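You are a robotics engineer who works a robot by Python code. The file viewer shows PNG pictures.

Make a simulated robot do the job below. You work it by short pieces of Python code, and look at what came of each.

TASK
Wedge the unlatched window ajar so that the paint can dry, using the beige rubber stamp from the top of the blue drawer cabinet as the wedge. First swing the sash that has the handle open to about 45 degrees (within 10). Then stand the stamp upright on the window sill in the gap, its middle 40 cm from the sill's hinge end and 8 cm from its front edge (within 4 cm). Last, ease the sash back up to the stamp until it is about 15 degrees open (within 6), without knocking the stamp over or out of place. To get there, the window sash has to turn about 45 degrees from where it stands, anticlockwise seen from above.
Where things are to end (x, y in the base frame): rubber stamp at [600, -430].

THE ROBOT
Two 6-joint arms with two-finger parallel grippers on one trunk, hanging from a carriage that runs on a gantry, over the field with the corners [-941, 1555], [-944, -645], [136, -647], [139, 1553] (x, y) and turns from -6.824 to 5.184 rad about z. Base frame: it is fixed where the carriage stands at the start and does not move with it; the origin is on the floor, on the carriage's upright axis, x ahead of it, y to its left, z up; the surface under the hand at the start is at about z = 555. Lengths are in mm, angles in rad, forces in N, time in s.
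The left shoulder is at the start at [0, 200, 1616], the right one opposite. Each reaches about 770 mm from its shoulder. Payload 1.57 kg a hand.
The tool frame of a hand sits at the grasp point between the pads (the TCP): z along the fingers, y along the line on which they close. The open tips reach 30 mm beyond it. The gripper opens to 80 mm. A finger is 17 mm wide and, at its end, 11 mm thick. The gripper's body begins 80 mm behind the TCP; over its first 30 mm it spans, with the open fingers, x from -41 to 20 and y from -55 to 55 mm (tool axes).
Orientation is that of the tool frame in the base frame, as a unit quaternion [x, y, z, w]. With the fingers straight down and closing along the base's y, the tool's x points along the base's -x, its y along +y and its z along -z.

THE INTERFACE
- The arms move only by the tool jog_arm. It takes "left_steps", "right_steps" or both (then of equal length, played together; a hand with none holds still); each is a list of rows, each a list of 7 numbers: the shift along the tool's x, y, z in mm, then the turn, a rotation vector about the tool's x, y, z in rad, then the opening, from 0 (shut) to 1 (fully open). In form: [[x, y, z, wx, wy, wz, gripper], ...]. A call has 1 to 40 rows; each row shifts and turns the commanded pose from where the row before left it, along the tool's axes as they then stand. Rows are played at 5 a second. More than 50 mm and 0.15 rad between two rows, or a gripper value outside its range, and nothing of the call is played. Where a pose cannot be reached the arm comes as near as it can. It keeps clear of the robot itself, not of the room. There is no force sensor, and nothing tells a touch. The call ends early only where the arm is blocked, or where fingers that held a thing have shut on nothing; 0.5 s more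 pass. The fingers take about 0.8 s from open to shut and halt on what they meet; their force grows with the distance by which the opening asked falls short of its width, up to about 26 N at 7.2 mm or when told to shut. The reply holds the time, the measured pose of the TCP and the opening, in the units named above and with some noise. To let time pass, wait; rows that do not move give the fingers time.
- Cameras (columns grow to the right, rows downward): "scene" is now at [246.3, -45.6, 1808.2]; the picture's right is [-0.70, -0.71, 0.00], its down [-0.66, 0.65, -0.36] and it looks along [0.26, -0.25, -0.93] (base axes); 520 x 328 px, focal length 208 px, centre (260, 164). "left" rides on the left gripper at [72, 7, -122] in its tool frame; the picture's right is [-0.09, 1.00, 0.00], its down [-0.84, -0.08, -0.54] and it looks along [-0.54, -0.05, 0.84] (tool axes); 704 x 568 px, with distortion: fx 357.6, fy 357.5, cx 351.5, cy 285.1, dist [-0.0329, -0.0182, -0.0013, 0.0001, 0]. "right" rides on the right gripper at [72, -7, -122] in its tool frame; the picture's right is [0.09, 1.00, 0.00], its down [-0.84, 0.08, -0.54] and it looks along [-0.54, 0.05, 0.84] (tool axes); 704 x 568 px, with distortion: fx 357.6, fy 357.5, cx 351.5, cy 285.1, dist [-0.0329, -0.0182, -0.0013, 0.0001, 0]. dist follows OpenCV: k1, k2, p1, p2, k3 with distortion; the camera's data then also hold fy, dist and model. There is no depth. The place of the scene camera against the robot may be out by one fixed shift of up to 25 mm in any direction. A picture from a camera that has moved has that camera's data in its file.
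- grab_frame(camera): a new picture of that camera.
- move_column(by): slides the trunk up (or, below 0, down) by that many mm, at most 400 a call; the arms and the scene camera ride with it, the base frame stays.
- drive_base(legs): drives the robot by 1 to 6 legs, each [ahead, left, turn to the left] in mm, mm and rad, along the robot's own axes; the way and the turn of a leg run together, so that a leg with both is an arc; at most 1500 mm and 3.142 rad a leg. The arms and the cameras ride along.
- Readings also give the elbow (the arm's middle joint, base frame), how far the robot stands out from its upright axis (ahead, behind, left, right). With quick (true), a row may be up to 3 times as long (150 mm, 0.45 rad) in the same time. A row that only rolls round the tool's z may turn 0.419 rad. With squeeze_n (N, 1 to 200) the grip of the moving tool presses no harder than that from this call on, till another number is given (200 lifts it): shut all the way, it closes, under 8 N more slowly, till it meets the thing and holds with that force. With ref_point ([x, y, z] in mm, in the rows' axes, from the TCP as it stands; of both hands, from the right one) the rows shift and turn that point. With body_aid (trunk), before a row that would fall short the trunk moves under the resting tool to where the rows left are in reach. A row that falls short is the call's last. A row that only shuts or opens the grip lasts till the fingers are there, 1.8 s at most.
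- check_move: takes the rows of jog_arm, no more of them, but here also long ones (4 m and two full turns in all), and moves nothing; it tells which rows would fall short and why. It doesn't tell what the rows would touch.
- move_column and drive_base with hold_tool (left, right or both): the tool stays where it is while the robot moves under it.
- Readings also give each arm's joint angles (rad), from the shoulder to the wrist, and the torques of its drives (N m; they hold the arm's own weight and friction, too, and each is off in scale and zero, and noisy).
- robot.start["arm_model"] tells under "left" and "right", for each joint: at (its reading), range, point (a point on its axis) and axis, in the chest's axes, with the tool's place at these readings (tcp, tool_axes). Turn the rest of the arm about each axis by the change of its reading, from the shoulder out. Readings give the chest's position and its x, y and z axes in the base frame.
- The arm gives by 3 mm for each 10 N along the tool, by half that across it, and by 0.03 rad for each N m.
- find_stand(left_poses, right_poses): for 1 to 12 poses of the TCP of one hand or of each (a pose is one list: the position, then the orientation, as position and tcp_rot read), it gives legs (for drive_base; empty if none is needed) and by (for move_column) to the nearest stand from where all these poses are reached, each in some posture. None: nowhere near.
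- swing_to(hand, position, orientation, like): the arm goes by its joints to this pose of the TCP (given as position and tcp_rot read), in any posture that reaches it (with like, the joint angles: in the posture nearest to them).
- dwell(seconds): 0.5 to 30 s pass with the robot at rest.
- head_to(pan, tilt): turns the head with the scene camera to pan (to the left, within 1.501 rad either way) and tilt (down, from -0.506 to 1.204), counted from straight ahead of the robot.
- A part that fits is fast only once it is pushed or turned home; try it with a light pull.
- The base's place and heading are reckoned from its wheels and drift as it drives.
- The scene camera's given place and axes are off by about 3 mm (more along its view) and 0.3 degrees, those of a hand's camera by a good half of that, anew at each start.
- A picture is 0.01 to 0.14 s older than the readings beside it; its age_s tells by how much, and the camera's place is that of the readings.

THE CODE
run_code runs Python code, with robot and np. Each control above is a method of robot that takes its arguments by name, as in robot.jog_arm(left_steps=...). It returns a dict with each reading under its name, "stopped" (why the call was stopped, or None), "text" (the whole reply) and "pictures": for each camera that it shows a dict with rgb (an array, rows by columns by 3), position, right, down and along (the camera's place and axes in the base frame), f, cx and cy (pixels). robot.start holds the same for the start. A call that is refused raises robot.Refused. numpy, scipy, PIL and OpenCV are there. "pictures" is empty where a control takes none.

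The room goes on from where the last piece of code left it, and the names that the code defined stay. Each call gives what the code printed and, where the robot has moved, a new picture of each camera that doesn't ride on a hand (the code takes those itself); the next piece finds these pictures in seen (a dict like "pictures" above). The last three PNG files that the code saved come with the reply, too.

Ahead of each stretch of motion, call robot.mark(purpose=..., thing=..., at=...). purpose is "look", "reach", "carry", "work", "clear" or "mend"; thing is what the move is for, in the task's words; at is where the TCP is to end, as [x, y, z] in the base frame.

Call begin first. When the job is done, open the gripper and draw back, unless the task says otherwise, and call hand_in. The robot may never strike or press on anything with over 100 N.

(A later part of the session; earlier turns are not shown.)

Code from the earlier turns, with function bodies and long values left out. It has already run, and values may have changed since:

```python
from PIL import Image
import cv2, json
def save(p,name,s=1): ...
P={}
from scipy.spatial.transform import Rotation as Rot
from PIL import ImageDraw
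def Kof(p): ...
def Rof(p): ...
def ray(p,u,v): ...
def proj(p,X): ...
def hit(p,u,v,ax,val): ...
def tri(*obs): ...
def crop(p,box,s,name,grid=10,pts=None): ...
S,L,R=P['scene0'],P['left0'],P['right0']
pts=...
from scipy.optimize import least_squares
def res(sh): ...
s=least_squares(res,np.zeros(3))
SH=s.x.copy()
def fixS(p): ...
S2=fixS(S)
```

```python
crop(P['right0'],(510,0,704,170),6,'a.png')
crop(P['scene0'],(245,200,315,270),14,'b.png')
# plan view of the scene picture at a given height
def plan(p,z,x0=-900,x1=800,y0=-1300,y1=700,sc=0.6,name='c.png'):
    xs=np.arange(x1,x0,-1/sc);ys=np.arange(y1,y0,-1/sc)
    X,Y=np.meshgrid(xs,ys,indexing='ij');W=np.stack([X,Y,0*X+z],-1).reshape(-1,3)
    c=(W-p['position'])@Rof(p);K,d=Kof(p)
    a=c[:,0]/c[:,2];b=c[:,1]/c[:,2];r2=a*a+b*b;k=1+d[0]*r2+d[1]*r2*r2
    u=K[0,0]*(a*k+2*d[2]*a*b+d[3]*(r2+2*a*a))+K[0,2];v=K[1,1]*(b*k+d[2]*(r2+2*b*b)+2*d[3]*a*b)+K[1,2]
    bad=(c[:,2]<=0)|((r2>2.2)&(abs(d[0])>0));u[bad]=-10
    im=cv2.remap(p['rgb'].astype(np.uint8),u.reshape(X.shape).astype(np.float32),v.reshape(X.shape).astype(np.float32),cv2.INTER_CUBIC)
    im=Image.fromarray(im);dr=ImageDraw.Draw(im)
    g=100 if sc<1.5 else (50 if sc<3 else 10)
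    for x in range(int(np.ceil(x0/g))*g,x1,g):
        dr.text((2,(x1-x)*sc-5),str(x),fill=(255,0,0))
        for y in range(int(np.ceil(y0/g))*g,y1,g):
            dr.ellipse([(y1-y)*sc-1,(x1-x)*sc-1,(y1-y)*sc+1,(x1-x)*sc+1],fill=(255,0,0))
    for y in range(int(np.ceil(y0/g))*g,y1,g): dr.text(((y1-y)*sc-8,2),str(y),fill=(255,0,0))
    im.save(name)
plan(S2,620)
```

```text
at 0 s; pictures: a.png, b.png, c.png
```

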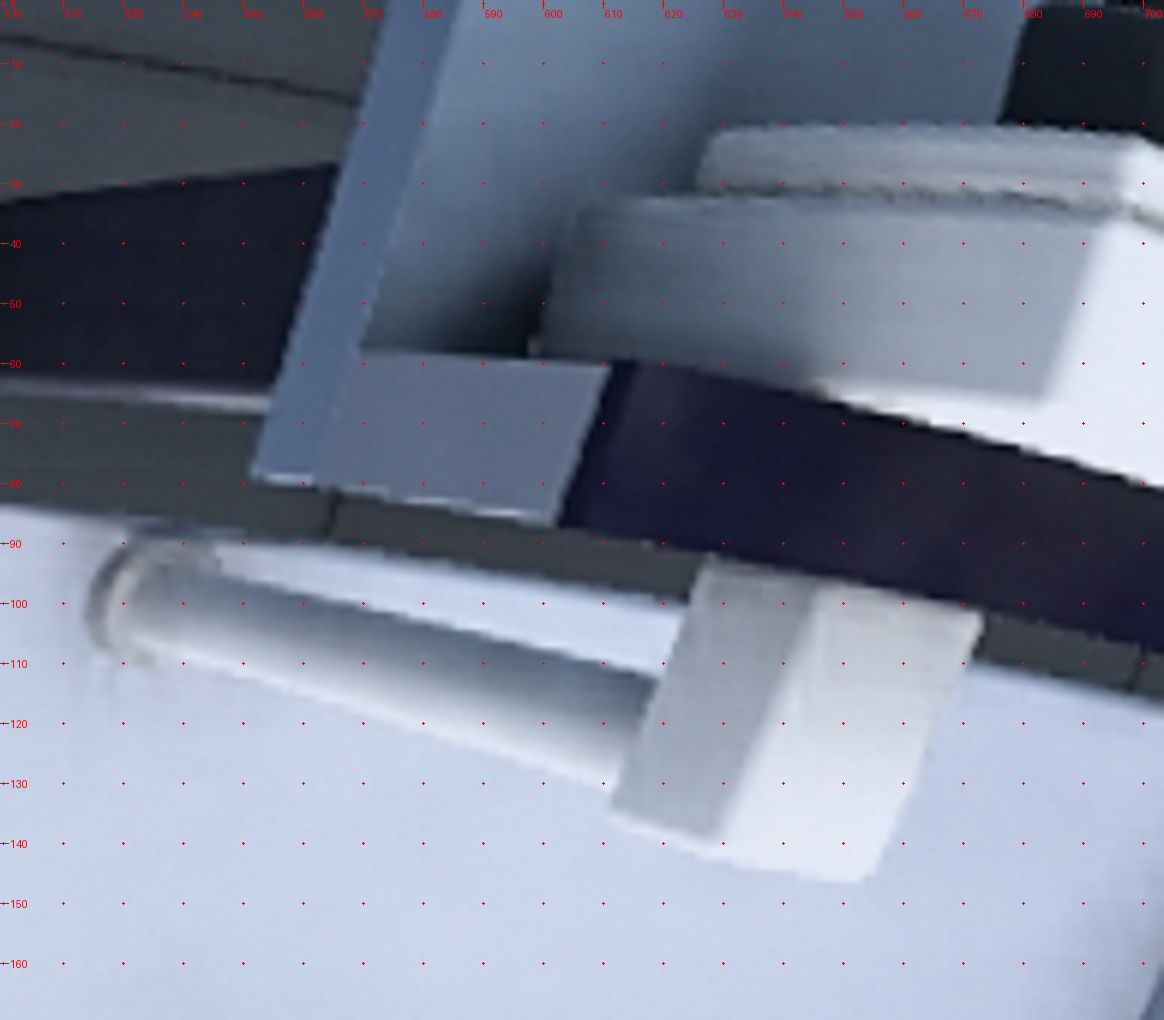

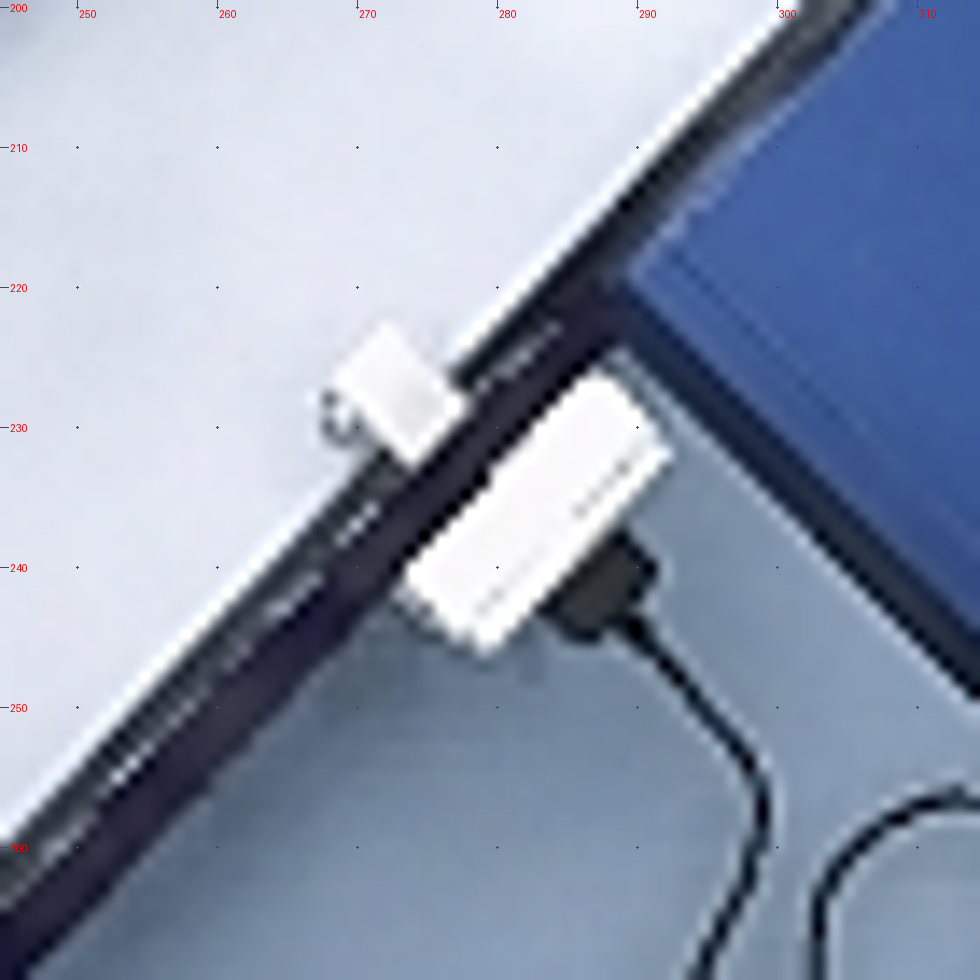

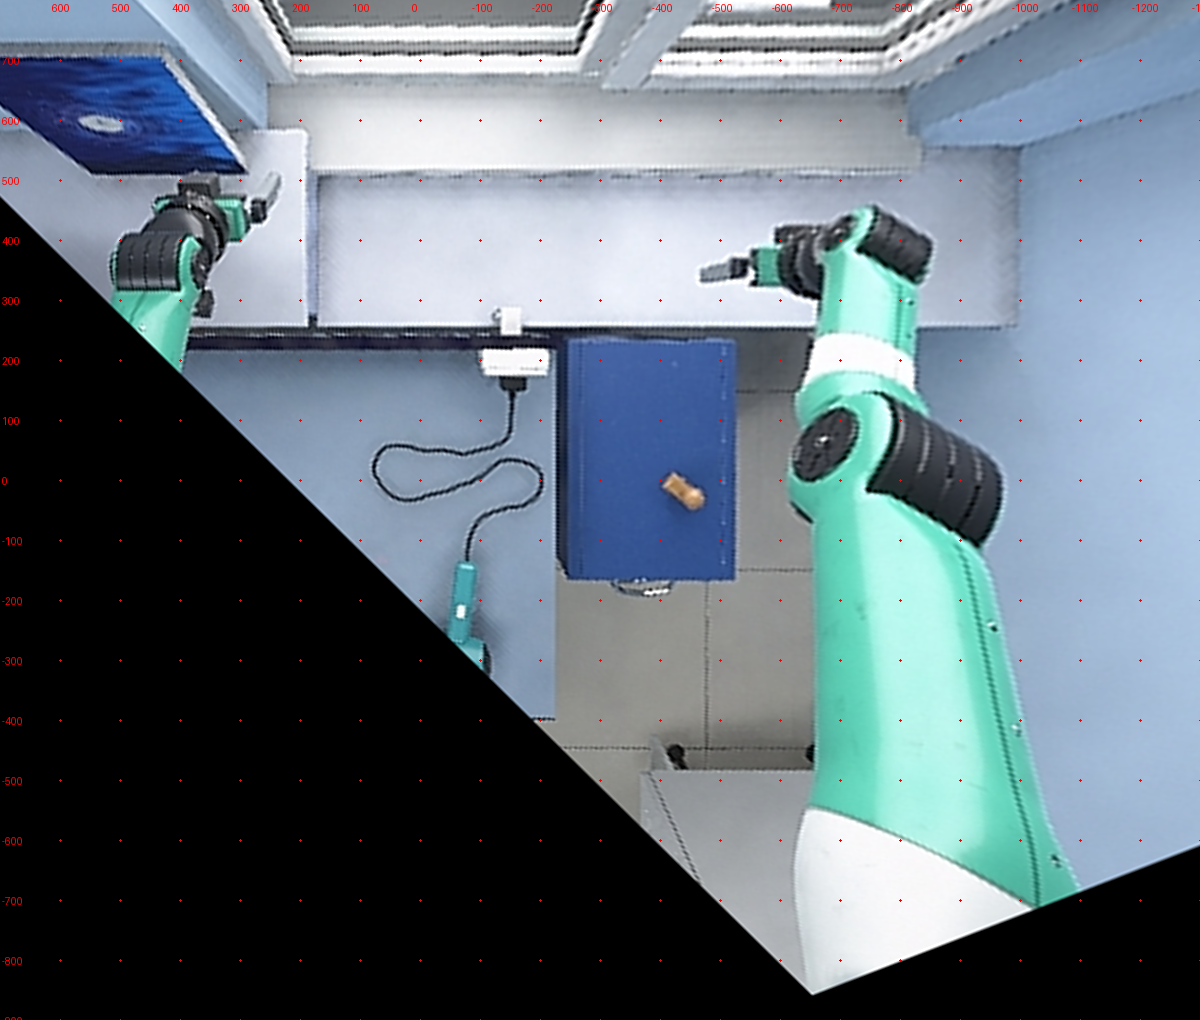

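```python
print('block',tri((R,629,141),(S2,272,222.5)),tri((R,654,146.5),(S2,267.5,227)),'socket',tri((R,697,22),(S2,292.5,232)))
print('table corner',tri((R,562,80),(S2,284.5,221)), hit(R,570,57,1,-205))
AM=robot.start['arm_model']
def fk_chest(side,q):
    m=AM[side];Rr=np.eye(3);t=np.zeros(3);pp=[]
    for i in range(7):
        a=np.array(m['axis'][i]);p=np.array(m['point'][i]);pp.append(Rr@p+t)
        if np.linalg.norm(a)<.5: continue
        a=a/np.linalg.norm(a);th=q[i]-m['at'][i]
        Kx=np.array([[0,-a[2],a[1]],[a[2],0,-a[0]],[-a[1],a[0],0]])
        Ri=np.eye(3)+np.sin(th)*Kx+(1-np.cos(th))*Kx@Kx
        t=t+Rr@(p-Ri@p);Rr=Rr@Ri
    return Rr@np.array(m['tcp'])+t, Rr@np.array(m['tool_axes']).T, np.array(pp)
def Rz(a): return Rot.from_euler('z',a).as_matrix()
def fk(side,q,B):
    p,M,pp=fk_chest(side,q);Z=Rz(B[3]);o=np.array(B[:3])
    return Z@p+o,Z@M,pp@Z.T+o
IDX=[0,1,3,4,5,6]
def ik(side,p,M,B,q0):
    rg=np.array(AM[side]['range'])[IDX]
    def f(x):
        q=np.zeros(7);q[IDX]=x;a,b,_=fk(side,q,B)
        return np.r_[(a-p)/200,Rot.from_matrix(b@M.T).as_rotvec()]
    s=least_squares(f,np.clip(np.array(q0)[IDX],rg[:,0]+1e-3,rg[:,1]-1e-3),bounds=(rg[:,0],rg[:,1]),max_nfev=60)
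    q=np.zeros(7);q[IDX]=s.x
    return q,np.linalg.norm(s.fun),np.min(np.minimum(s.x-rg[:,0],rg[:,1]-s.x))
def ori(yaw,tilt,roll=0):
    # tilt: degrees from straight down towards the heading yaw; roll about tool z
    return Rz(np.radians(yaw))@Rot.from_euler('y',np.pi-np.radians(tilt)).as_matrix()@Rz(np.radians(roll))
B0=[0,0,1615.8,0]
for sd in ('left','right'):
    a,b,pp=fk(sd,robot.start[sd+'_joint angles'],B0);print(a,Rot.from_matrix(b).as_quat(),pp[3])
    print(fk_chest(sd,np.zeros(7)))
print(Rot.from_matrix(ori(0,28.7)).as_quat())
```

```text
block (array([ 283.784, -147.581,  794.563]), [0.6, 0.6]) (array([ 284.875, -118.318,  791.3  ]), [1.1, 1.1]) socket (array([ 192.691, -175.744,  854.961]), [1.9, 1.9])
table corner (array([ 245.953, -201.944,  746.193]), [0.3, 0.3]) [ 226.795 -205.     753.132]
[419.371 199.579 999.191] [0.    0.969 0.    0.246] [ 118.914  199.6   1335.206]
(array([  -0.011,  199.623, -763.051]), array([[-1.,  0., -0.],
       [ 0.,  1.,  0.],
       [ 0.,  0., -1.]]), array([[   0.   ,  199.6  ,   95.2  ],
       [   0.   ,  199.6  ,    0.   ],
       [   0.046,  199.603,  -90.831],
       [  33.409,  199.609, -302.915],
       [   0.049,  199.617, -378.103],
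       [   0.081,  199.631, -538.047],
       [   0.04 ,  199.629, -607.991]]))
[ 321.071 -392.437  999.648] [ 0.  1.  0. -0.] [ 172.432 -303.15  1386.867]
(array([  -0.043, -199.59 , -763.015]), array([[-1.,  0., -0.],
       [ 0.,  1., -0.],
       [ 0., -0., -1.]]), array([[   0.   , -199.6  ,   95.2  ],
       [   0.   , -199.6  ,    0.   ],
       [  -0.046, -199.623,  -90.872],
       [  33.409, -199.57 , -302.902],
       [  -0.019, -199.529, -378.089],
       [  -0.011, -199.602, -538.015],
       [  -0.024, -199.599, -608.015]]))
[0.    0.969 0.    0.248]
at 0 s; pictures: none, as the robot has not moved
```

```python
L1=np.hypot(33.41,302.91);A1=np.arctan2(33.41,302.91);L2=np.hypot(33.41,235.12);A2=-np.arctan2(33.41,235.12)
def rz(a): c,s=np.cos(a),np.sin(a);return np.array([[c,-s,0],[s,c,0],[0,0,1.]])
def ry(a): c,s=np.cos(a),np.sin(a);return np.array([[c,0,s],[0,1,0],[-s,0,c]])
T0=np.diag([-1.,1,-1])
def ori(yaw,tilt,roll=0): return rz(np.radians(yaw))@ry(np.pi-np.radians(tilt))@rz(np.radians(roll))
RG=np.array(AM['left']['range'])[IDX]
wrap=lambda a:(a+np.pi)%(2*np.pi)-np.pi
def aik(side,p,M,B,br=1):
    sg=1 if side=='left' else -1
    Z=rz(-B[3]);w=Z@(np.array(p)-225*M[:,2]-np.array(B[:3]))-[0,199.6*sg,0]
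    a=np.arctan2(w[1],w[0]);r=np.hypot(w[0],w[1]);d=np.hypot(r,w[2])
    c=(d*d-L1*L1-L2*L2)/(2*L1*L2)
    if abs(c)>1: return None,-1,d
    e=np.arccos(c);u=np.arctan2(r,-w[2])-np.arctan2(L2*np.sin(e),L1+L2*np.cos(e))
    q2=u-A1;q4=e+A1-A2
    W=(rz(a)@ry(-(q2+q4))).T@Z@M@T0
    b=-br*np.arccos(np.clip(W[2,2],-1,1));sb=np.sin(b)+1e-12
    q5=np.arctan2(W[1,2]/sb,W[0,2]/sb);q7=np.arctan2(W[2,1]/sb,-W[2,0]/sb)
    q=np.array([sg*a,q2,0,q4,sg*q5,-b,sg*q7])
    return q,np.min(np.minimum(q[IDX]-RG[:,0],RG[:,1]-q[IDX])),d
print(aik('left',[419.4,199.6,999.2],ori(0,28.5),B0,-1),aik('right',[321,-392.4,999.6],ori(0,0),B0,-1))
HG=np.array([634,-768,0.])
def onsash(p,deg): return HG+rz(np.radians(deg))@(np.array(p,float)-HG)
out=[]
for cy in range(-160,-20,20):
  for h in range(-75,-30,5):
    for zs in (1160,1190,1220,1250,1280):
      B=[130,cy,zs,np.radians(h)]
      ls=np.array(B[:3])+rz(B[3])@[0,199.6,0];head=np.array(B[:3])+rz(B[3])@[200,0,0]
      hc=min(np.linalg.norm((onsash([638,-289,0],a)-head)[:2]) for a in range(0,47,2))
      if hc<175: continue
      tau=42
      ok=True;dl=[]
      for t in ([0,-420,685],[600,-430,688]):
        yw=np.degrees(np.arctan2(t[1]-ls[1],t[0]-ls[0]));q,m,d=aik('left',t,ori(yw,tau),B,-1);dl.append(round(d))
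        if d>532: ok=False
      if not ok: continue
      for psi in (-30,-25,-20,-15,-10,-5,0):
        ms=[];ds=[];q6=[]
        for a,bk in ((0,70),(0,0),(10,0),(25,0),(45,0)):
            M=ori(psi+a,90,90);q,m,d=aik('right',onsash([594,-375,1060],a)-bk*M[:,2],M,B,1)
            if q is not None: m=min(2.862-abs(q[4]),2.007-q[5]);q6.append(q[5])
            ms.append(m);ds.append(d)
        if min(ms)>0.1 and max(ds)<534: out.append((cy,h,zs,psi,round(hc),dl,round(min(ms),2),round(max(ds)),round(min(q6),2)))
for o in out: print(o)
```

```text
(array([ 0.   ,  0.291,  0.   ,  0.799,  0.   , -0.593,  0.   ]), np.float64(0.36707669351430905), np.float64(522.319215543415)) (array([ 0.541,  0.609,  0.   ,  0.354,  0.   , -0.962, -0.541]), np.float64(-0.0024410819738923673), np.float64(541.5258811912871))
(-100, -75, 1250, -25, 177, [524, 509], np.float64(0.17), 515, np.float64(0.23))
(-80, -60, 1160, -5, 175, [492, 494], np.float64(0.13), 532, np.float64(0.64))
(-60, -55, 1160, -5, 190, [511, 521], np.float64(0.11), 533, np.float64(0.67))
at 0 s; pictures: none, as the robot has not moved
```

```python
out=[]
for cx in (70,100,128):
 for cy in range(-200,20,15):
  for h in range(-100,-20,5):
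    B=[cx,cy,0,np.radians(h)]
    ls=np.array(B[:3])+rz(B[3])@[0,199.6,0];head=np.array(B[:3])+rz(B[3])@[200,0,0]
    hc=min(np.linalg.norm((onsash([638,-289,0],a)-head)[:2]) for a in range(0,46,4))
    if hc<165: continue
    for zs in range(1120,1340,20):
      B[2]=zs
      tau=45
      ok=True;dl=[]
      for t in ([0,-420,685],[600,-430,688]):
        yw=np.degrees(np.arctan2(t[1]-ls[1],t[0]-ls[0]));q,m,d=aik('left',t,ori(yw,tau),B,-1);dl.append(round(d))
      if d>532: continue
      for psi in range(-45,15,5):
        ms=[];ds=[];q6=[]
        for a,bk in ((0,60),(0,0),(10,0),(25,0),(44,0)):
            M=ori(psi+a,90,90);q,m,d=aik('right',onsash([594,-370,1060],a)-bk*M[:,2],M,B,1)
            if q is not None: m=min(2.862-abs(q[4]),2.007-q[5]);q6.append(q[5])
            ms.append(m);ds.append(d)
        if min(ms)>0.12 and max(ds)<532: out.append((cx,cy,h,zs,psi,round(hc),dl,float(round(min(ms),2)),round(max(ds)),float(round(min(q6),2))))
print(len(out))
for o in sorted(out,key=lambda o:-min((540-o[6][1])/20,o[7]/.25,(540-o[8])/20,o[9]/.3,(o[5]-140)/45))[:40]: print(o)
```

```text
685
(128, -200, -100, 1220, -40, 212, [433, 413], 0.25, 519, 0.54)
(70, -200, -75, 1180, 0, 184, [401, 435], 0.24, 520, 0.33)
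(128, -185, -95, 1220, -40, 197, [443, 421], 0.27, 521, 0.54)
(128, -170, -90, 1220, -40, 183, [453, 432], 0.26, 521, 0.55)
(128, -50, -70, 1200, -45, 208, [521, 513], 0.23, 522, 0.59)
(128, -185, -95, 1200, -40, 197, [426, 404], 0.22, 515, 0.6)
(128, -170, -90, 1200, -40, 183, [437, 415], 0.22, 516, 0.61)
(70, -125, -60, 1140, 0, 182, [425, 480], 0.23, 523, 0.52)
(128, -170, -95, 1220, -40, 200, [447, 426], 0.22, 523, 0.52)
(128, -155, -90, 1220, -40, 188, [458, 437], 0.23, 523, 0.52)
(70, -125, -55, 1180, 0, 178, [459, 519], 0.23, 514, 0.46)
(128, -140, -85, 1220, -40, 178, [470, 450], 0.23, 522, 0.53)
(70, -125, -60, 1120, 0, 182, [411, 468], 0.21, 520, 0.57)
(70, -125, -55, 1160, 0, 178, [444, 506], 0.21, 509, 0.51)
(70, -110, -55, 1120, 0, 189, [427, 492], 0.21, 516, 0.6)
(70, -110, -55, 1140, 0, 189, [440, 503], 0.21, 519, 0.56)
(70, -110, -55, 1160, 0, 189, [453, 515], 0.21, 522, 0.51)
(128, -200, -95, 1220, -40, 195, [438, 417], 0.21, 520, 0.57)
(70, -170, -70, 1160, 0, 177, [403, 444], 0.24, 523, 0.41)
(128, -200, -90, 1200, -5, 177, [427, 404], 0.21, 523, 0.44)
(128, -200, -90, 1260, -35, 177, [478, 458], 0.28, 523, 0.42)
(70, -185, -75, 1140, 0, 187, [375, 412], 0.21, 524, 0.43)
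(70, -170, -70, 1140, 0, 177, [388, 430], 0.2, 520, 0.46)
(70, -95, -50, 1120, 0, 199, [443, 516], 0.2, 512, 0.65)
(128, -200, -100, 1200, -40, 212, [416, 396], 0.2, 513, 0.6)
(128, -200, -90, 1240, -35, 177, [461, 440], 0.2, 515, 0.48)
(128, -185, -100, 1220, -40, 214, [437, 417], 0.2, 521, 0.52)
(128, -185, -90, 1220, -40, 180, [448, 427], 0.2, 520, 0.57)
(128, -185, -90, 1260, -35, 180, [482, 462], 0.21, 524, 0.39)
(128, -80, -70, 1240, -40, 186, [533, 524], 0.22, 520, 0.47)
(128, -80, -65, 1220, -40, 180, [524, 521], 0.2, 504, 0.57)
(128, -65, -75, 1180, -45, 205, [492, 478], 0.2, 522, 0.63)
(128, -50, -70, 1180, -45, 208, [508, 499], 0.2, 517, 0.64)
(128, -95, -70, 1220, -40, 175, [510, 501], 0.22, 511, 0.56)
(128, -95, -70, 1240, -40, 175, [525, 516], 0.28, 518, 0.5)
(70, -200, -75, 1160, 0, 184, [384, 420], 0.19, 516, 0.38)
(100, -95, -60, 1180, -5, 183, [482, 509], 0.19, 523, 0.49)
(100, -80, -65, 1180, -40, 199, [485, 505], 0.19, 520, 0.62)
(128, -200, -95, 1260, -35, 195, [473, 453], 0.19, 524, 0.39)
(128, -80, -60, 1200, -40, 177, [516, 519], 0.19, 489, 0.67)
at 0 s; pictures: none, as the robot has not moved
```

```python
BOX={'table':([-330,-205,0],[246,700,752]),'rail':([222,-205,0],[248,700,825]),'socket':([160,-180,0],[228,-88,857]),
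'block':([246,-150,0],[287,-115,797]),'shelf':([255,184,0],[600,900,662]),'paint':([495,270,0],[600,530,1010]),
'cab':([-165,-525,0],[233,-245,620]),'win':([660,-900,0],[900,400,2200]),'wallL':([572,253,0],[900,2000,2500]),
'wallR':([572,-2000,0],[900,-805,2500]),'sill':([515,-830,0],[700,260,623]),'side':([-1500,-1500,0],[900,-1030,2500])}
BN=list(BOX);BL=np.array([BOX[k][0] for k in BN],float);BH=np.array([BOX[k][1] for k in BN],float)
def spheres(side,q,p,M,B):
    sg=1 if side=='left' else -1
    sh=np.array(B[:3])+rz(B[3])@[0,199.6*sg,0];a=B[3]+sg*q[0];u=q[1]+A1
    el=sh+L1*np.array([np.sin(u)*np.cos(a),np.sin(u)*np.sin(a),-np.cos(u)]);wr=p-225*M[:,2]
    C=[sh+(el-sh)*t for t in (0,.25,.5,.75,1)]+[el+(wr-el)*t for t in (.3,.65,1)]+[p+M@v for v in ([0,0,-160],[-10,25,-95],[-10,-25,-95],[72,0,-128])]
    return np.array(C),np.array([68,55,52,52,58,48,40,52,42,35,35,30.])
def dbox(C,lo,hi): return np.linalg.norm(np.maximum(0,np.maximum(lo-C,C-hi)),axis=-1)
def dsash(C,a): return dbox((C-HG)@rz(np.radians(a)),np.array([4,0,660]),np.array([68,479,2100]))
def clear(side,p,M,B,angs,br):
    p=np.array(p,float);q,m,d=aik(side,p,M,B,br)
    if q is None: return None
    C,r=spheres(side,q,p,M,B)
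    D=dbox(C[:,None],BL,BH)-r[:,None]
    ds=min((dsash(C,a)-r).min() for a in angs)
    mm=min(1.8675-abs(q[0]),2.862-abs(q[4]),2.007-q[5],q[5]+.96,2.565-q[3],3.0-abs(q[6]))
    return dict(q=q,m=mm,d=d,room=D.min(),what=(BN[D.min(0).argmin()],int(D.min(1).argmin())),sash=ds,C=C,r=r)
def armarm(a,b): return (np.linalg.norm(a['C'][:,None]-b['C'],axis=-1)-a['r'][:,None]-b['r']).min()
def lyaw(t,B):
    ls=np.array(B[:3])+rz(B[3])@[0,199.6,0];return np.degrees(np.arctan2(t[1]-ls[1],t[0]-ls[0]))
def score(x,v=False,roll=90):
    cx,cy,zs,h,tau,psi,wx,wy,wz,wt,dy=x;B=[cx,cy,zs,np.radians(h)];s={}
    head=np.array(B[:3])+rz(B[3])@[200,0,200]
    s['head']=(min(dsash(head,a) for a in range(0,47,5))-120)/60
    Rr=[]
    for a,bk in ((0,60),(0,0),(8,0),(16,0),(30,0),(44,0)):
        M=ori(psi+a,90,roll);c=clear('right',onsash([594,-372,1060],a)-bk*M[:,2],M,B,[a],1)
        if c is None: return -20
        Rr.append(c)
    s['rm']=min(c['m'] for c in Rr)/.2;s['rd']=(541-max(c['d'] for c in Rr))/15;s['rroom']=min(c['room'] for c in Rr)/50
    s['rjump']=(1.3-np.abs(np.diff([c['q'][4] for c in Rr])).max())/.6
    t=[600,-430,688];pl=clear('left',t,ori(lyaw(t,B)+dy,tau),B,[44],-1)
    t=[0,-420,685];pk=clear('left',t,ori(lyaw(t,B),tau),B,[0],-1)
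    t=[wx,wy,wz];wa=clear('left',t,ori(lyaw(t,B),tau+wt),B,[0,15,30,44],-1)
    if pl is None or pk is None or wa is None: return -15
    for n,c in (('pl',pl),('pk',pk),('wa',wa)):
        s[n+'m']=c['m']/.15;s[n+'d']=(541-c['d'])/15;s[n+'room']=c['room']/45;s[n+'sash']=c['sash']/55
    s['watip']=(min(dsash(np.array(t),a) for a in (0,10,20,30,44))-30)/60;s['watip2']=(630-wx)/60
    s['aa']=min([armarm(pl,Rr[-1])]+[armarm(wa,c) for c in Rr])/45
    if v: print({k:round(float(u),2) for k,u in s.items()},pl['what'],pk['what'],wa['what']);print(np.array([c['q'] for c in Rr+[pl,pk,wa]]))
    return min(s.values())
from scipy.optimize import differential_evolution
import time
t0=time.time()
rs=differential_evolution(lambda x:-score(x),[(20,128),(-240,0),(1140,1330),(-95,-35),(15,55),(-30,15),(450,580),(-230,50),(730,860),(0,30),(-15,15)],popsize=8,maxiter=90,seed=1,polish=False,tol=1e-4,mutation=(.4,.8),recombination=.9)
print(time.time()-t0,rs.x,-rs.fun);score(rs.x,True)
```

```text
8.499101877212524 [ 128.     -90.62  1196.028  -57.797   29.953   -6.709  472.327 -144.283  831.798   29.016    7.638] 0.7164223831013272
{'head': 0.72, 'rm': 0.72, 'rd': 2.2, 'rroom': 1.37, 'rjump': 1.52, 'plm': 1.03, 'pld': 0.72, 'plroom': 0.72, 'plsash': 1.52, 'pkm': 0.72, 'pkd': 1.29, 'pkroom': 0.72, 'pksash': 7.08, 'wam': 0.73, 'wad': 19.25, 'waroom': 1.8, 'wasash': 3.27, 'watip': 2.21, 'watip2': 2.63, 'aa': 3.88} ('win', 9) ('socket', 5) ('block', 11)
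[[-0.626  0.489  0.     1.731 -2.719  0.695 -1.904]
 [-0.662  0.669  0.     1.39  -2.679  0.536 -1.976]
 [-0.519  0.558  0.     1.604 -2.351  0.762 -2.202]
 [-0.347  0.511  0.     1.691 -2.071  0.99  -2.358]
 [-0.048  0.584  0.     1.554 -1.681  1.399 -2.565]
 [ 0.159  0.877  0.     0.971 -1.502  1.809 -2.857]
 [ 0.     0.644  0.     0.675 -0.116 -0.806  0.227]
 [-1.16   0.567  0.     0.809 -0.    -0.853  0.   ]
 [ 0.269 -0.794  0.     2.455  0.    -0.632 -0.   ]]
at 0 s; pictures: none, as the robot has not moved
```

```python
def avg(cam,n=4):
    ps=[robot.grab_frame(camera=cam)['pictures'][cam] for _ in range(n)]
    p=dict(ps[-1])
    for k in ('rgb','position','right','down','along'): p[k]=np.mean([np.array(q[k],float) for q in ps],0)
    return p
def show(r): print(r['stopped'],r['text'])
P['sA']=avg('scene');P['lA']=avg('left');P['rA']=avg('right')
robot.mark(purpose='look',thing='window sash and its handle',at=[321,-393,1000])
r=robot.head_to(pan=-0.1,tilt=1.06);show(r)
P['sB']=avg('scene');print({k:v for k,v in P['sB'].items() if k!='rgb'},P['sA']['position'])
save(P['sB'],'a.png',3)
```

```text
None t: 1.4
left_position: [420.6, 200.3, 1000.0]
left_tcp_rot: [0.0, 0.969, 0.0, 0.248]
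left_gripper_width: 79.8
left_joint angles: [0.0, 0.291, 0.0, 0.799, 0.0, -0.592, 0.0]
left_joint torques: [0.11, 8.3, -0.3, 2.84, -0.04, 0.65, 0.13]
left_elbow: [118.8, 200.2, 1335.8]
right_position: [321.0, -392.9, 999.8]
right_tcp_rot: [0.0, 1.0, 0.0, 0.0]
right_gripper_width: 80.1
right_joint angles: [0.541, 0.611, 0.0, 0.349, 0.0, -0.96, -0.541]
right_joint torques: [0.0, 9.86, 0.93, 3.42, -0.13, 0.24, -0.04]
right_elbow: [173.6, -302.3, 1387.0]
trunk travel left (down, up): [-616.0, 20.0]
robot x, y, heading: [1.7, -5.1, 0.001]
stands out: [442.0, 94.0, 263.0, 447.0]
chest position: [-0.1, 0.2, 1615.8]
chest axes: [[1.0, 0.0, 0.0], [0.0, 1.0, 0.0], [0.0, 0.0, 1.0]]
head pan, tilt: [-0.099, 1.058]
{'position': array([ 277.8,   -7.8, 1818.4]), 'right': array([-0.099, -0.995,  0.   ]), 'down': array([-0.867,  0.087, -0.491]), 'along': array([ 0.488, -0.049, -0.871]), 'f': 207.7, 'cx': 260.0, 'cy': 164.0, 'age_s': 0.019} [ 246.3  -45.6 1808.2]
at 1 s; pictures: scene, a.png
```

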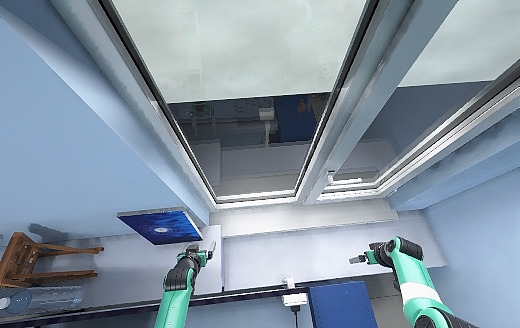

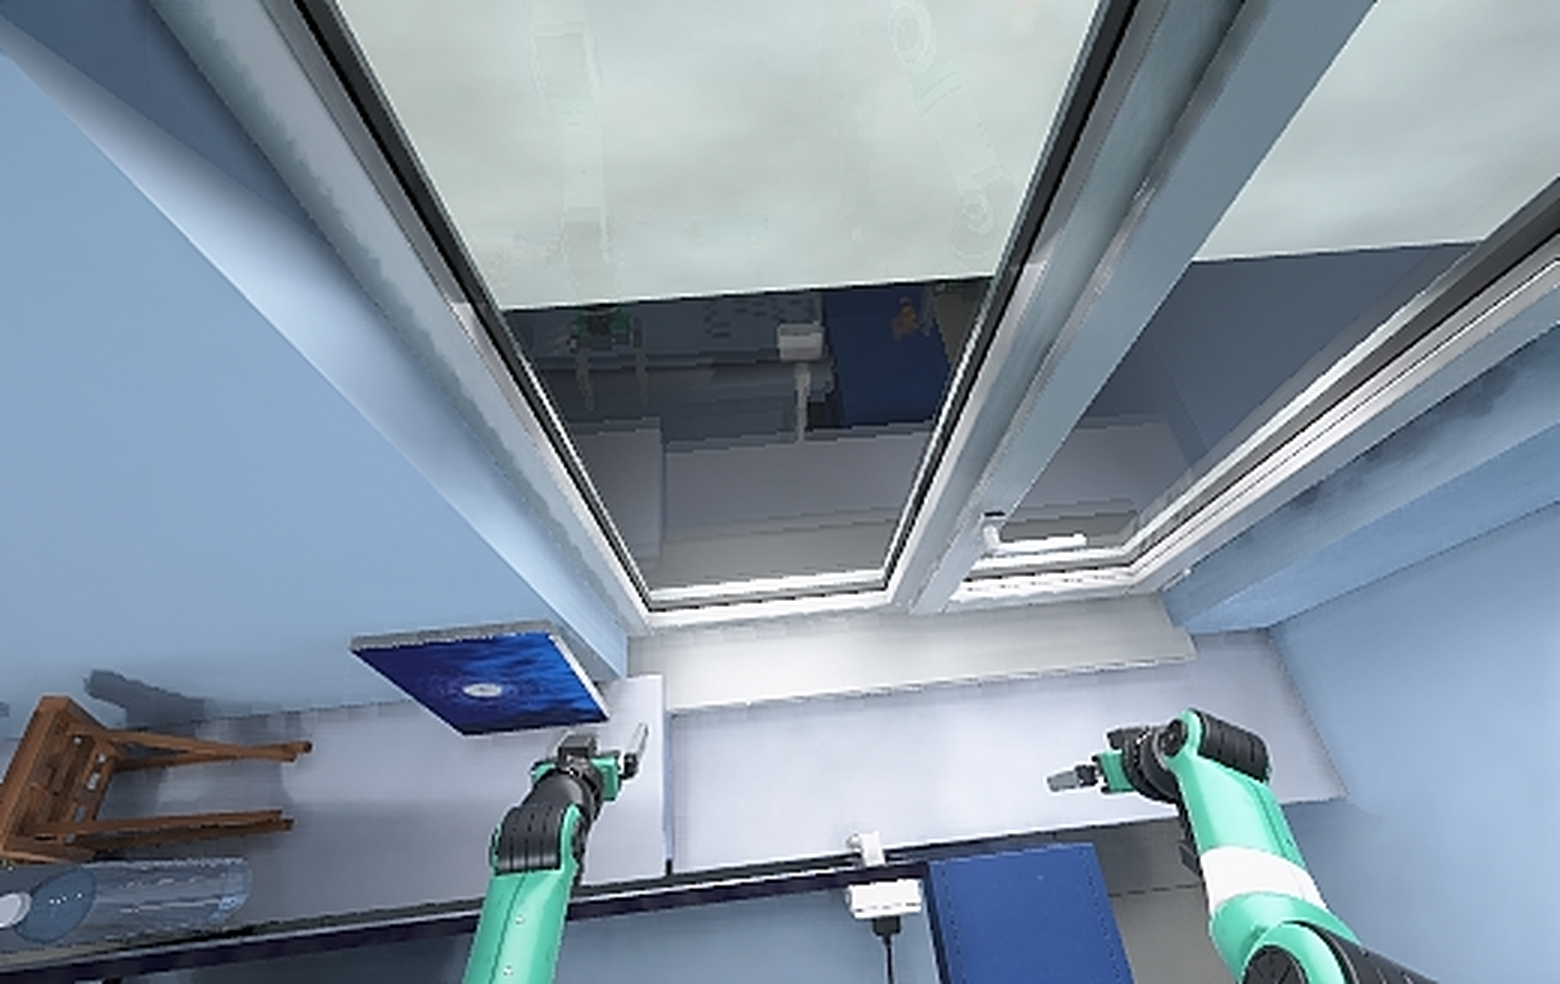

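```python
crop(P['sB'],(295,155,405,225),11,'a.png')
for sd in (1,2):
    rs=differential_evolution(lambda x:-score(x,roll=-90),[(20,128),(-240,0),(1216,1330),(-95,-35),(15,55),(-30,15),(450,580),(-230,50),(730,860),(0,30),(-15,15)],popsize=10,maxiter=120,seed=sd,polish=False,tol=1e-4,mutation=(.4,.8),recombination=.9)
    print(rs.x,-rs.fun);score(rs.x,True,-90)
```

```text
[  93.745 -210.409 1251.55   -82.805   33.503   -5.378  450.316 -229.022  823.904   11.152    1.549] 1.003260941851855
{'head': 1.0, 'rm': 1.03, 'rd': 1.0, 'rroom': 2.49, 'rjump': 1.0, 'plm': 1.0, 'pld': 5.24, 'plroom': 1.01, 'plsash': 1.28, 'pkm': 1.03, 'pkd': 5.8, 'pkroom': 1.0, 'pksash': 5.33, 'wam': 1.18, 'wad': 18.22, 'waroom': 1.04, 'wasash': 1.26, 'watip': 1.0, 'watip2': 2.99, 'aa': 1.0} ('win', 9) ('socket', 5) ('rail', 11)
[[-1.186  0.585  0.     1.306 -2.655  0.36   1.111]
 [-1.206  0.861  0.     0.77  -1.957  0.157  0.391]
 [-1.088  0.656  0.     1.175 -2.113  0.476  0.596]
 [-0.94   0.561  0.     1.35  -1.955  0.758  0.508]
 [-0.656  0.58   0.     1.316 -1.688  1.238  0.345]
 [-0.431  0.872  0.     0.746 -1.565  1.688  0.048]
 [ 0.762  0.034  0.     1.359 -0.03  -0.809  0.054]
 [-1.019 -0.028  0.     1.418  0.    -0.805 -0.   ]
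 [ 1.177 -0.933  0.     2.388 -0.    -0.676  0.   ]]
[  88.009 -216.811 1251.298  -80.136   33.482   -2.314  530.879 -203.732  730.006    3.179    4.265] 0.9384131595452251
{'head': 0.94, 'rm': 1.46, 'rd': 0.94, 'rroom': 2.51, 'rjump': 0.94, 'plm': 1.01, 'pld': 4.95, 'plroom': 1.06, 'plsash': 1.17, 'pkm': 1.01, 'pkd': 5.95, 'pkroom': 0.94, 'pksash': 5.47, 'wam': 0.94, 'wad': 12.13, 'waroom': 1.06, 'wasash': 0.94, 'watip': 1.02, 'watip2': 1.65, 'aa': 0.94} ('win', 9) ('socket', 5) ('socket', 5)
[[-1.142  0.597  0.     1.286 -2.521  0.377  0.985]
 [-1.169  0.878  0.     0.734 -1.785  0.194  0.218]
 [-1.053  0.671  0.     1.147 -2.045  0.505  0.53 ]
 [-0.909  0.577  0.     1.323 -1.918  0.787  0.474]
 [-0.633  0.593  0.     1.293 -1.674  1.265  0.331]
 [-0.412  0.88   0.     0.731 -1.565  1.714  0.041]
 [ 0.7    0.061  0.     1.328 -0.082 -0.809  0.147]
 [-1.048 -0.041  0.     1.433  0.    -0.808 -0.   ]
 [ 1.313 -0.504  0.     1.963 -0.    -0.819  0.   ]]
at 1 s; pictures: a.png
```

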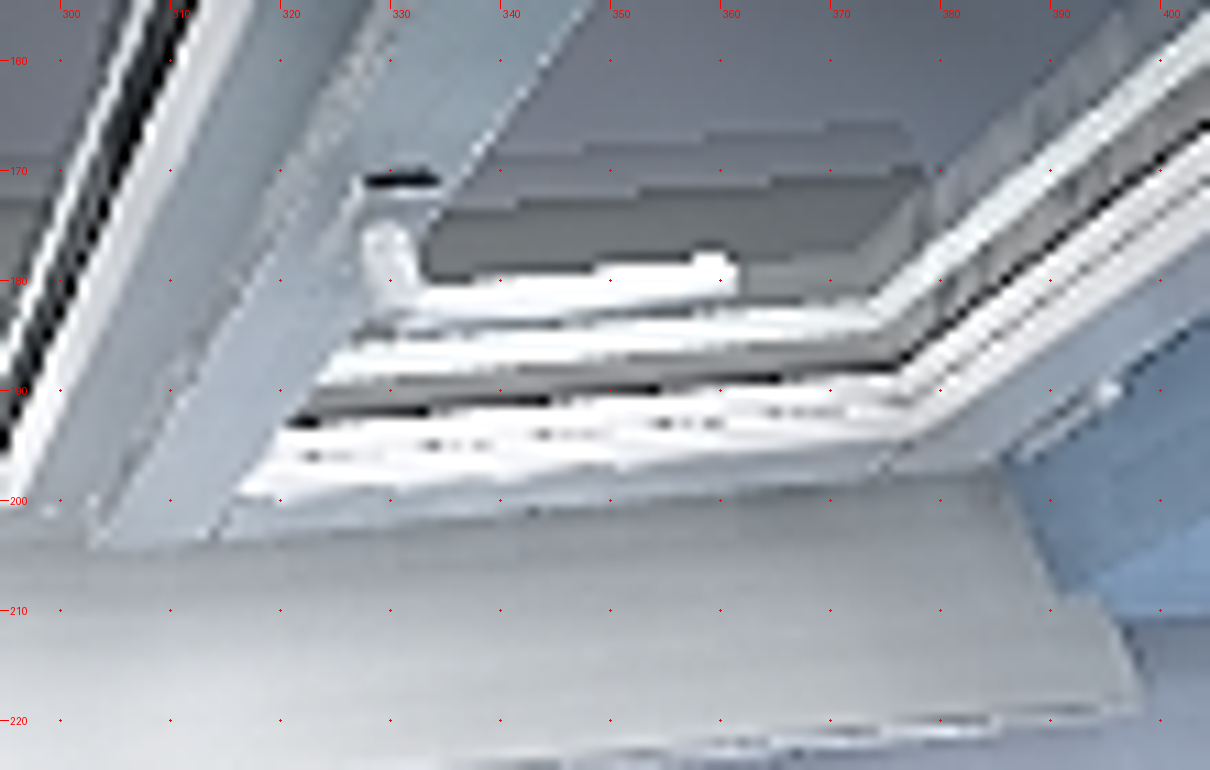

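```python
SB=fixS(P['sB'])
print(hit(SB,302.5,204.3,0,638),hit(SB,398,218.3,2,623),hit(SB,395.5,190,0,634))
for z in (1040,1050,1060,1070): print(z,hit(SB,330,176.3,2,z),hit(SB,331,182.7,2,z),hit(SB,361,179.8,2,z))
print('rose top',hit(SB,327.3,171,0,633),hit(SB,334.5,170.7,0,633), 'stile',hit(SB,335,173.5,0,638),hit(R,360,400,0,638),hit(R,403,400,0,638))
for x in ([128,-105,1216,-62,33,-7,470,-150,800,25,5],[128,-120,1216,-68,35,-7,470,-160,800,22,5],[120,-140,1216,-72,38,-6,470,-170,800,20,5],[110,-140,1216,-68,38,-5,470,-170,800,20,5],[100,-150,1216,-68,38,-4,470,-180,800,20,5]):
    print(x);score(x,True,-90)
```

```text
[ 638.    -278.882  675.877] [ 517.855 -821.193  623.   ] [ 634.    -763.593  780.693]
1040 [ 632.235 -327.627 1040.   ] [ 603.443 -324.033 1040.   ] [ 603.924 -450.236 1040.   ]
1050 [ 627.756 -323.418 1050.   ] [ 599.336 -319.87  1050.   ] [ 599.811 -444.447 1050.   ]
1060 [ 623.278 -319.209 1060.   ] [ 595.229 -315.707 1060.   ] [ 595.697 -438.658 1060.   ]
1070 [ 618.8 -315.  1070. ] [ 591.121 -311.544 1070.   ] [ 591.584 -432.869 1070.   ]
rose top [ 633.    -301.623 1091.2  ] [ 633.    -331.582 1088.036] stile [ 638.    -347.076 1050.568] [ 638.   -349.91  800.05] [ 638.    -290.538  795.637]
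[128, -105, 1216, -62, 33, -7, 470, -150, 800, 25, 5]
{'head': 0.61, 'rm': 0.79, 'rd': 1.8, 'rroom': 1.67, 'rjump': 1.57, 'plm': 1.26, 'pld': 1.57, 'plroom': 0.75, 'plsash': 1.55, 'pkm': 1.32, 'pkd': 1.62, 'pkroom': 0.7, 'pksash': 6.66, 'wam': 2.08, 'wad': 16.21, 'waroom': 1.39, 'wasash': 3.12, 'watip': 2.13, 'watip2': 2.67, 'aa': 4.35} ('win', 9) ('socket', 5) ('block', 11)
[[-0.714  0.477  0.     1.659 -2.704  0.611  1.205]
 [-0.747  0.669  0.     1.302 -2.635  0.451  1.108]
 [-0.607  0.547  0.     1.532 -2.307  0.693  0.867]
 [-0.437  0.494  0.     1.628 -2.04   0.937  0.708]
 [-0.139  0.564  0.     1.501 -1.68   1.372  0.505]
 [ 0.071  0.868  0.     0.905 -1.524  1.794  0.207]
 [ 0.099  0.479  0.     0.863 -0.09  -0.771  0.161]
 [-1.129  0.466  0.     0.873 -0.    -0.763  0.   ]
 [ 0.385 -0.835  0.     2.253 -0.    -0.407  0.   ]]
[128, -120, 1216, -68, 35, -7, 470, -160, 800, 22, 5]
{'head': 0.55, 'rm': 0.88, 'rd': 1.34, 'rroom': 1.74, 'rjump': 1.59, 'plm': 0.87, 'pld': 3.29, 'plroom': 0.83, 'plsash': 1.53, 'pkm': 1.13, 'pkd': 2.78, 'pkroom': 0.4, 'pksash': 6.15, 'wam': 1.95, 'wad': 16.5, 'waroom': 1.06, 'wasash': 2.85, 'watip': 1.97, 'watip2': 2.67, 'aa': 3.94} ('win', 9) ('socket', 5) ('block', 11)
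[[-0.818  0.506  0.     1.606 -2.687  0.591  1.185]
 [-0.85   0.705  0.     1.232 -2.595  0.422  1.064]
 [-0.713  0.578  0.     1.474 -2.284  0.674  0.837]
 [-0.548  0.523  0.     1.576 -2.029  0.922  0.685]
 [-0.255  0.591  0.     1.45  -1.68   1.359  0.482]
 [-0.047  0.909  0.     0.819 -1.537  1.783  0.161]
 [ 0.225  0.306  0.     1.129 -0.093 -0.83   0.16 ]
 [-1.08   0.342  0.     1.059 -0.    -0.791  0.   ]
 [ 0.555 -0.906  0.     2.273 -0.    -0.372  0.   ]]
[120, -140, 1216, -72, 38, -6, 470, -170, 800, 20, 5]
{'head': 0.52, 'rm': 0.99, 'rd': 1.14, 'rroom': 1.94, 'rjump': 1.61, 'plm': 1.04, 'pld': 4.5, 'plroom': 0.95, 'plsash': 1.49, 'pkm': 1.22, 'pkd': 4.15, 'pkroom': 0.12, 'pksash': 5.85, 'wam': -9.4, 'wad': 16.28, 'waroom': 0.65, 'wasash': 1.1, 'watip': 1.82, 'watip2': 2.67, 'aa': 1.7} ('win', 9) ('socket', 5) ('block', 11)
[[-0.903  0.54   0.     1.545 -2.664  0.567  1.159]
 [-0.935  0.748  0.     1.148 -2.537  0.389  1.002]
 [-0.802  0.613  0.     1.41  -2.258  0.653  0.802]
 [-0.643  0.552  0.     1.523 -2.019  0.905  0.661]
 [-0.356  0.612  0.     1.411 -1.683  1.345  0.465]
 [-0.147  0.929  0.     0.777 -1.543  1.771  0.138]
 [ 0.338  0.184  0.     1.278 -0.107 -0.804  0.173]
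 [-1.051  0.204  0.     1.236  0.    -0.777  0.   ]
 [-2.405 -0.9    0.     2.258 -0.    -2.37   3.142]]
[110, -140, 1216, -68, 38, -5, 470, -170, 800, 20, 5]
{'head': 0.53, 'rm': 0.96, 'rd': 1.49, 'rroom': 2.09, 'rjump': 1.6, 'plm': 1.25, 'pld': 3.61, 'plroom': 0.96, 'plsash': 1.48, 'pkm': 1.22, 'pkd': 4.14, 'pkroom': 0.07, 'pksash': 6.21, 'wam': 2.05, 'wad': 16.26, 'waroom': 0.7, 'wasash': 2.58, 'watip': 1.82, 'watip2': 2.67, 'aa': 3.84} ('win', 9) ('socket', 5) ('block', 11)
[[-0.856  0.546  0.     1.535 -2.67   0.56   1.163]
 [-0.887  0.755  0.     1.133 -2.537  0.38   1.   ]
 [-0.757  0.616  0.     1.404 -2.264  0.646  0.805]
 [-0.6    0.551  0.     1.525 -2.027  0.898  0.667]
 [-0.313  0.602  0.     1.431 -1.689  1.338  0.475]
 [-0.1    0.895  0.     0.847 -1.537  1.764  0.175]
 [ 0.277  0.258  0.     1.171 -0.109 -0.772  0.175]
 [-1.078  0.204  0.     1.235  0.    -0.776 -0.   ]
 [ 0.647 -0.877  0.     2.257 -0.    -0.368  0.   ]]
[100, -150, 1216, -68, 38, -4, 470, -180, 800, 20, 5]
{'head': 0.55, 'rm': 1.02, 'rd': 1.5, 'rroom': 2.28, 'rjump': 1.62, 'plm': 1.24, 'pld': 3.66, 'plroom': 0.99, 'plsash': 1.46, 'pkm': 1.09, 'pkd': 4.76, 'pkroom': -0.01, 'pksash': 6.27, 'wam': 2.07, 'wad': 16.23, 'waroom': 0.59, 'wasash': 2.39, 'watip': 1.66, 'watip2': 2.67, 'aa': 3.77} ('win', 9) ('socket', 5) ('block', 11)
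[[-0.875  0.57   0.     1.49  -2.658  0.542  1.148]
 [-0.905  0.788  0.     1.068 -2.489  0.353  0.948]
 [-0.78   0.64   0.     1.359 -2.247  0.629  0.782]
 [-0.627  0.57   0.     1.49  -2.022  0.884  0.653]
 [-0.344  0.611  0.     1.413 -1.693  1.325  0.468]
 [-0.129  0.895  0.     0.849 -1.539  1.753  0.176]
 [ 0.306  0.254  0.     1.177 -0.108 -0.774  0.175]
 [-1.075  0.152  0.     1.307  0.    -0.796 -0.   ]
 [ 0.671 -0.847  0.     2.255  0.    -0.395 -0.   ]]
at 1 s; pictures: none, as the robot has not moved
```

```python
ST=dict(r)
def upd(r):
    global ST; ST=dict(r); return r
def pose(side): return np.array(ST[side+'_position'],float),Rot.from_quat(ST[side+'_tcp_rot']).as_matrix()
def curB(): 
    ax=np.array(ST['chest axes']);return list(ST['chest position'])+[np.arctan2(ax[0][1],ax[0][0])]
def rows(p,M,path):
    out=[]
    for p2,M2,g in path:
        out.append([float(v) for v in np.r_[M.T@(p2-p),Rot.from_matrix(M.T@M2).as_rotvec(),g]]);p,M=p2,M2
    return out
def lim(rw): a=np.array(rw);return len(a),np.linalg.norm(a[:,:3],axis=1).max().round(1),np.linalg.norm(a[:,3:6],axis=1).max().round(3)
def prof(n,e=.2):
    t=(np.arange(n)+.5)/n;v=np.minimum(1,np.minimum(t,1-t)/e);v=np.sin(v*np.pi/2);return np.cumsum(v)/v.sum()
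ss=lambda t:(lambda u:u*u*(3-2*u))(np.clip(t,0,1))
B1=[128,-100,1232,np.radians(-61)];B1h=[128,-100,1615.8,B1[3]]
t=[-3,-425,790];cL=clear('left',t,ori(lyaw(t,B1),45),B1,[0],-1);print(cL['q'],cL['room'],cL['what'])
rsx=np.array(B1[:3])+rz(B1[3])@[0,-199.6,0]
for be in (-95,-100,-105,-110):
    w=rsx+rz(np.radians(be))@[335,0,0];w[2]=1205;M=ori(be+62,90,-90);p=w+225*M[:,2]
    c=clear('right',p,M,B1,[0],1);ch=clear('right',p,M,B1h,[0],1)
    print(be,p,c['q'],ch['q'],round(ch['d']),armarm(c,cL))
```

```text
[-1.133  0.31   0.     1.382 -0.    -0.907  0.   ] 38.76677710289796 ('socket', 4)
-95 [ 112.93  -653.037 1205.   ] [ 0.593  0.627  0.     2.075 -2.019  1.37   1.178] [ 0.593  0.387  0.     0.679 -1.319  1.147 -0.559] 530 73.05942021285372
-100 [  72.556 -665.202 1205.   ] [ 0.681  0.627  0.     2.075 -2.019  1.37   1.178] [ 0.681  0.387  0.     0.679 -1.319  1.147 -0.559] 530 81.41654892003575
-105 [  31.276 -673.803 1205.   ] [ 0.768  0.627  0.     2.075 -2.019  1.37   1.178] [ 0.768  0.387  0.     0.679 -1.319  1.147 -0.559] 530 90.6875582700464
-110 [ -10.596 -678.773 1205.   ] [ 0.855  0.627  0.     2.075 -2.019  1.37   1.178] [ 0.855  0.387  0.     0.679 -1.319  1.147 -0.559] 530 100.67607884664693
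at 1 s; pictures: none, as the robot has not moved
```

```python
be=-95;w=rsx+rz(np.radians(be))@[335,0,0];w[2]=1208;M=ori(be+62,90,-90);p=w+225*M[:,2]
qR1=aik('right',p,M,B1h,1)[0];qL1=cL['q']
qL0=aik('left',*pose('left'),B0,-1)[0];qR0=np.array(ST['right_joint angles'])
def afk(side,q,B):
    sg=1 if side=='left' else -1
    sh=np.array(B[:3])+rz(B[3])@[0,199.6*sg,0];Z=rz(B[3]+sg*q[0]);u=q[1]+A1;f=q[1]+q[3]+A2
    w=sh+Z@[L1*np.sin(u)+L2*np.sin(f),0,-L1*np.cos(u)-L2*np.cos(f)]
    M=Z@ry(-q[1]-q[3])@rz(sg*q[4])@ry(-q[5])@rz(sg*q[6])@T0
    return w+225*M[:,2],M
def qr(t):
    q=qR0+(qR1-qR0)*t;q[4]=qR1[4]*np.clip((t-.55)/.45,0,1)**2;return q
def resample(fn,n,e=.2,rw=330):
    ts=np.linspace(0,1,300);ps=[fn(t) for t in ts]
    d=np.r_[0,np.cumsum([max(np.linalg.norm(b[0]-a[0]),rw*Rot.from_matrix(a[1].T@b[1]).magnitude())+1e-9 for a,b in zip(ps,ps[1:])])]
    return np.interp(prof(n,e)*d[-1],d,ts)
N=24
tR=resample(lambda t:afk('right',qr(t),B0),N);tL=prof(N)
pathR=[(*afk('right',qr(t),B0),1.) for t in tR];pathL=[(*afk('left',qL0+(qL1-qL0)*t,B0),1.) for t in tL]
print([round(float(qr(t)[5]),2) for t in tR])
for a,b in list(zip(pathL,pathR))[::2]+[(pathL[-1],pathR[-1])]:
    ca=clear('left',a[0],a[1],B0,[0],-1);cb=clear('right',b[0],b[1],B0,[0],1)
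    print(a[0].round(),b[0].round(),round(armarm(ca,cb)),round(ca['room']),round(cb['room']))
rL=rows(*pose('left'),pathL);rR=rows(*pose('right'),pathR);print(lim(rL),lim(rR))
print(robot.check_move(left_steps=rL,right_steps=rR)['text'])
```

```text
[-0.94, -0.87, -0.78, -0.65, -0.52, -0.38, -0.25, -0.11, 0.02, 0.16, 0.29, 0.42, 0.53, 0.62, 0.7, 0.78, 0.85, 0.91, 0.97, 1.02, 1.07, 1.11, 1.13, 1.14]
[ 422.  197. 1001.] [ 325. -395.  999.] 263 109 286
[ 429.  168. 1010.] [ 355. -415. 1002.] 263 119 275
[ 435.  121. 1025.] [ 400. -446. 1019.] 263 147 251
[ 436.   70. 1040.] [ 439. -474. 1054.] 263 186 230
[ 430.   18. 1057.] [ 466. -496. 1102.] 263 226 216
[ 416.  -34. 1073.] [ 481. -508. 1160.] 263 238 209
[ 396.  -84. 1090.] [ 489. -497. 1212.] 223 255 207
[ 369. -132. 1108.] [ 497. -462. 1245.] 181 278 207
[ 336. -176. 1126.] [ 503. -414. 1258.] 138 289 208
[ 296. -217. 1144.] [ 501. -361. 1252.] 88 303 215
[ 254. -251. 1161.] [ 490. -312. 1231.] 44 316 226
[ 225. -270. 1172.] [ 478. -285. 1211.] 20 325 233
[ 221. -272. 1174.] [ 476. -281. 1208.] 18 326 233
(24, np.float64(29.8), np.float64(0.057)) (24, np.float64(30.4), np.float64(0.144))
every row is in reach
at 1 s; pictures: scene
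```

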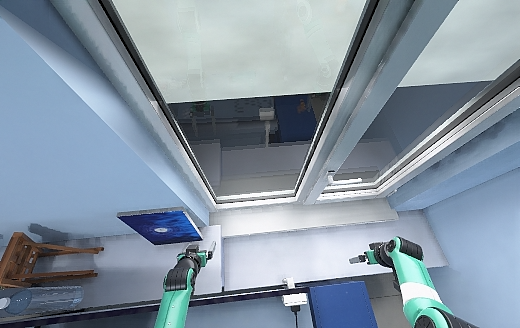

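```python
def withf(c,p,M):
    c=dict(c);c['C']=np.r_[c['C'],[p+M@[0,y,z] for y in(-47,47) for z in(-50,-15,20)]];c['r']=np.r_[c['r'],[14]*6];return c
pL,ML=afk('left',qL1,B1h);ca=withf(clear('left',pL,ML,B1h,[0],-1),pL,ML)
for be in (-105,-110,-115,-120,-125):
  for rad,z in ((335,1208),(370,1240)):
    w=rsx+rz(np.radians(be))@[rad,0,0];w[2]=z;M=ori(be+62,90,-90);p=w+225*M[:,2]
    ch=withf(clear('right',p,M,B1h,[0],1),p,M)
    print(be,rad,p,ch['q'],round(ch['d']),armarm(ch,ca),aik('right',p,M,B1,1)[0])
```

```text
-105 335 [  31.276 -673.803 1208.   ] [ 0.768  0.374  0.     0.718 -1.33   1.141 -0.532] 528 44.076548321157816 [ 0.768  0.636  0.     2.076 -2.021  1.374  1.187]
-105 370 [  22.217 -707.61  1240.   ] [ 0.768  0.461  0.     0.724 -1.373  1.121 -0.431] 527 57.60187299792432 [ 0.768  0.789  0.     1.907 -2.018  1.367  1.172]
-110 335 [ -10.596 -678.773 1208.   ] [ 0.855  0.374  0.     0.718 -1.33   1.141 -0.532] 528 55.556203737550305 [ 0.855  0.636  0.     2.076 -2.021  1.374  1.187]
-110 370 [ -22.567 -711.662 1240.   ] [ 0.855  0.461  0.     0.724 -1.373  1.121 -0.431] 527 67.34952670281493 [ 0.855  0.789  0.     1.907 -2.018  1.367  1.172]
-115 335 [ -52.743 -680.074 1208.   ] [ 0.942  0.374  0.     0.718 -1.33   1.141 -0.532] 528 65.0137237087672 [ 0.942  0.636  0.     2.076 -2.021  1.374  1.187]
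-115 370 [ -67.534 -711.795 1240.   ] [ 0.942  0.461  0.     0.724 -1.373  1.121 -0.431] 527 77.53229451465697 [ 0.942  0.789  0.     1.907 -2.018  1.367  1.172]
-120 335 [ -94.842 -677.697 1208.   ] [ 1.03   0.374  0.     0.718 -1.33   1.141 -0.532] 528 74.74007973367367 [ 1.03   0.636  0.     2.076 -2.021  1.374  1.187]
-120 370 [-112.342 -708.008 1240.   ] [ 1.03   0.461  0.     0.724 -1.373  1.121 -0.431] 527 88.00596695690956 [ 1.03   0.789  0.     1.907 -2.018  1.367  1.172]
-125 335 [-136.574 -671.66  1208.   ] [ 1.117  0.374  0.     0.718 -1.33   1.141 -0.532] 528 84.62326609228492 [ 1.117  0.636  0.     2.076 -2.021  1.374  1.187]
-125 370 [-156.65  -700.331 1240.   ] [ 1.117  0.461  0.     0.724 -1.373  1.121 -0.431] 527 98.64978231713582 [ 1.117  0.789  0.     1.907 -2.018  1.367  1.172]
at 1 s; pictures: none, as the robot has not moved
```

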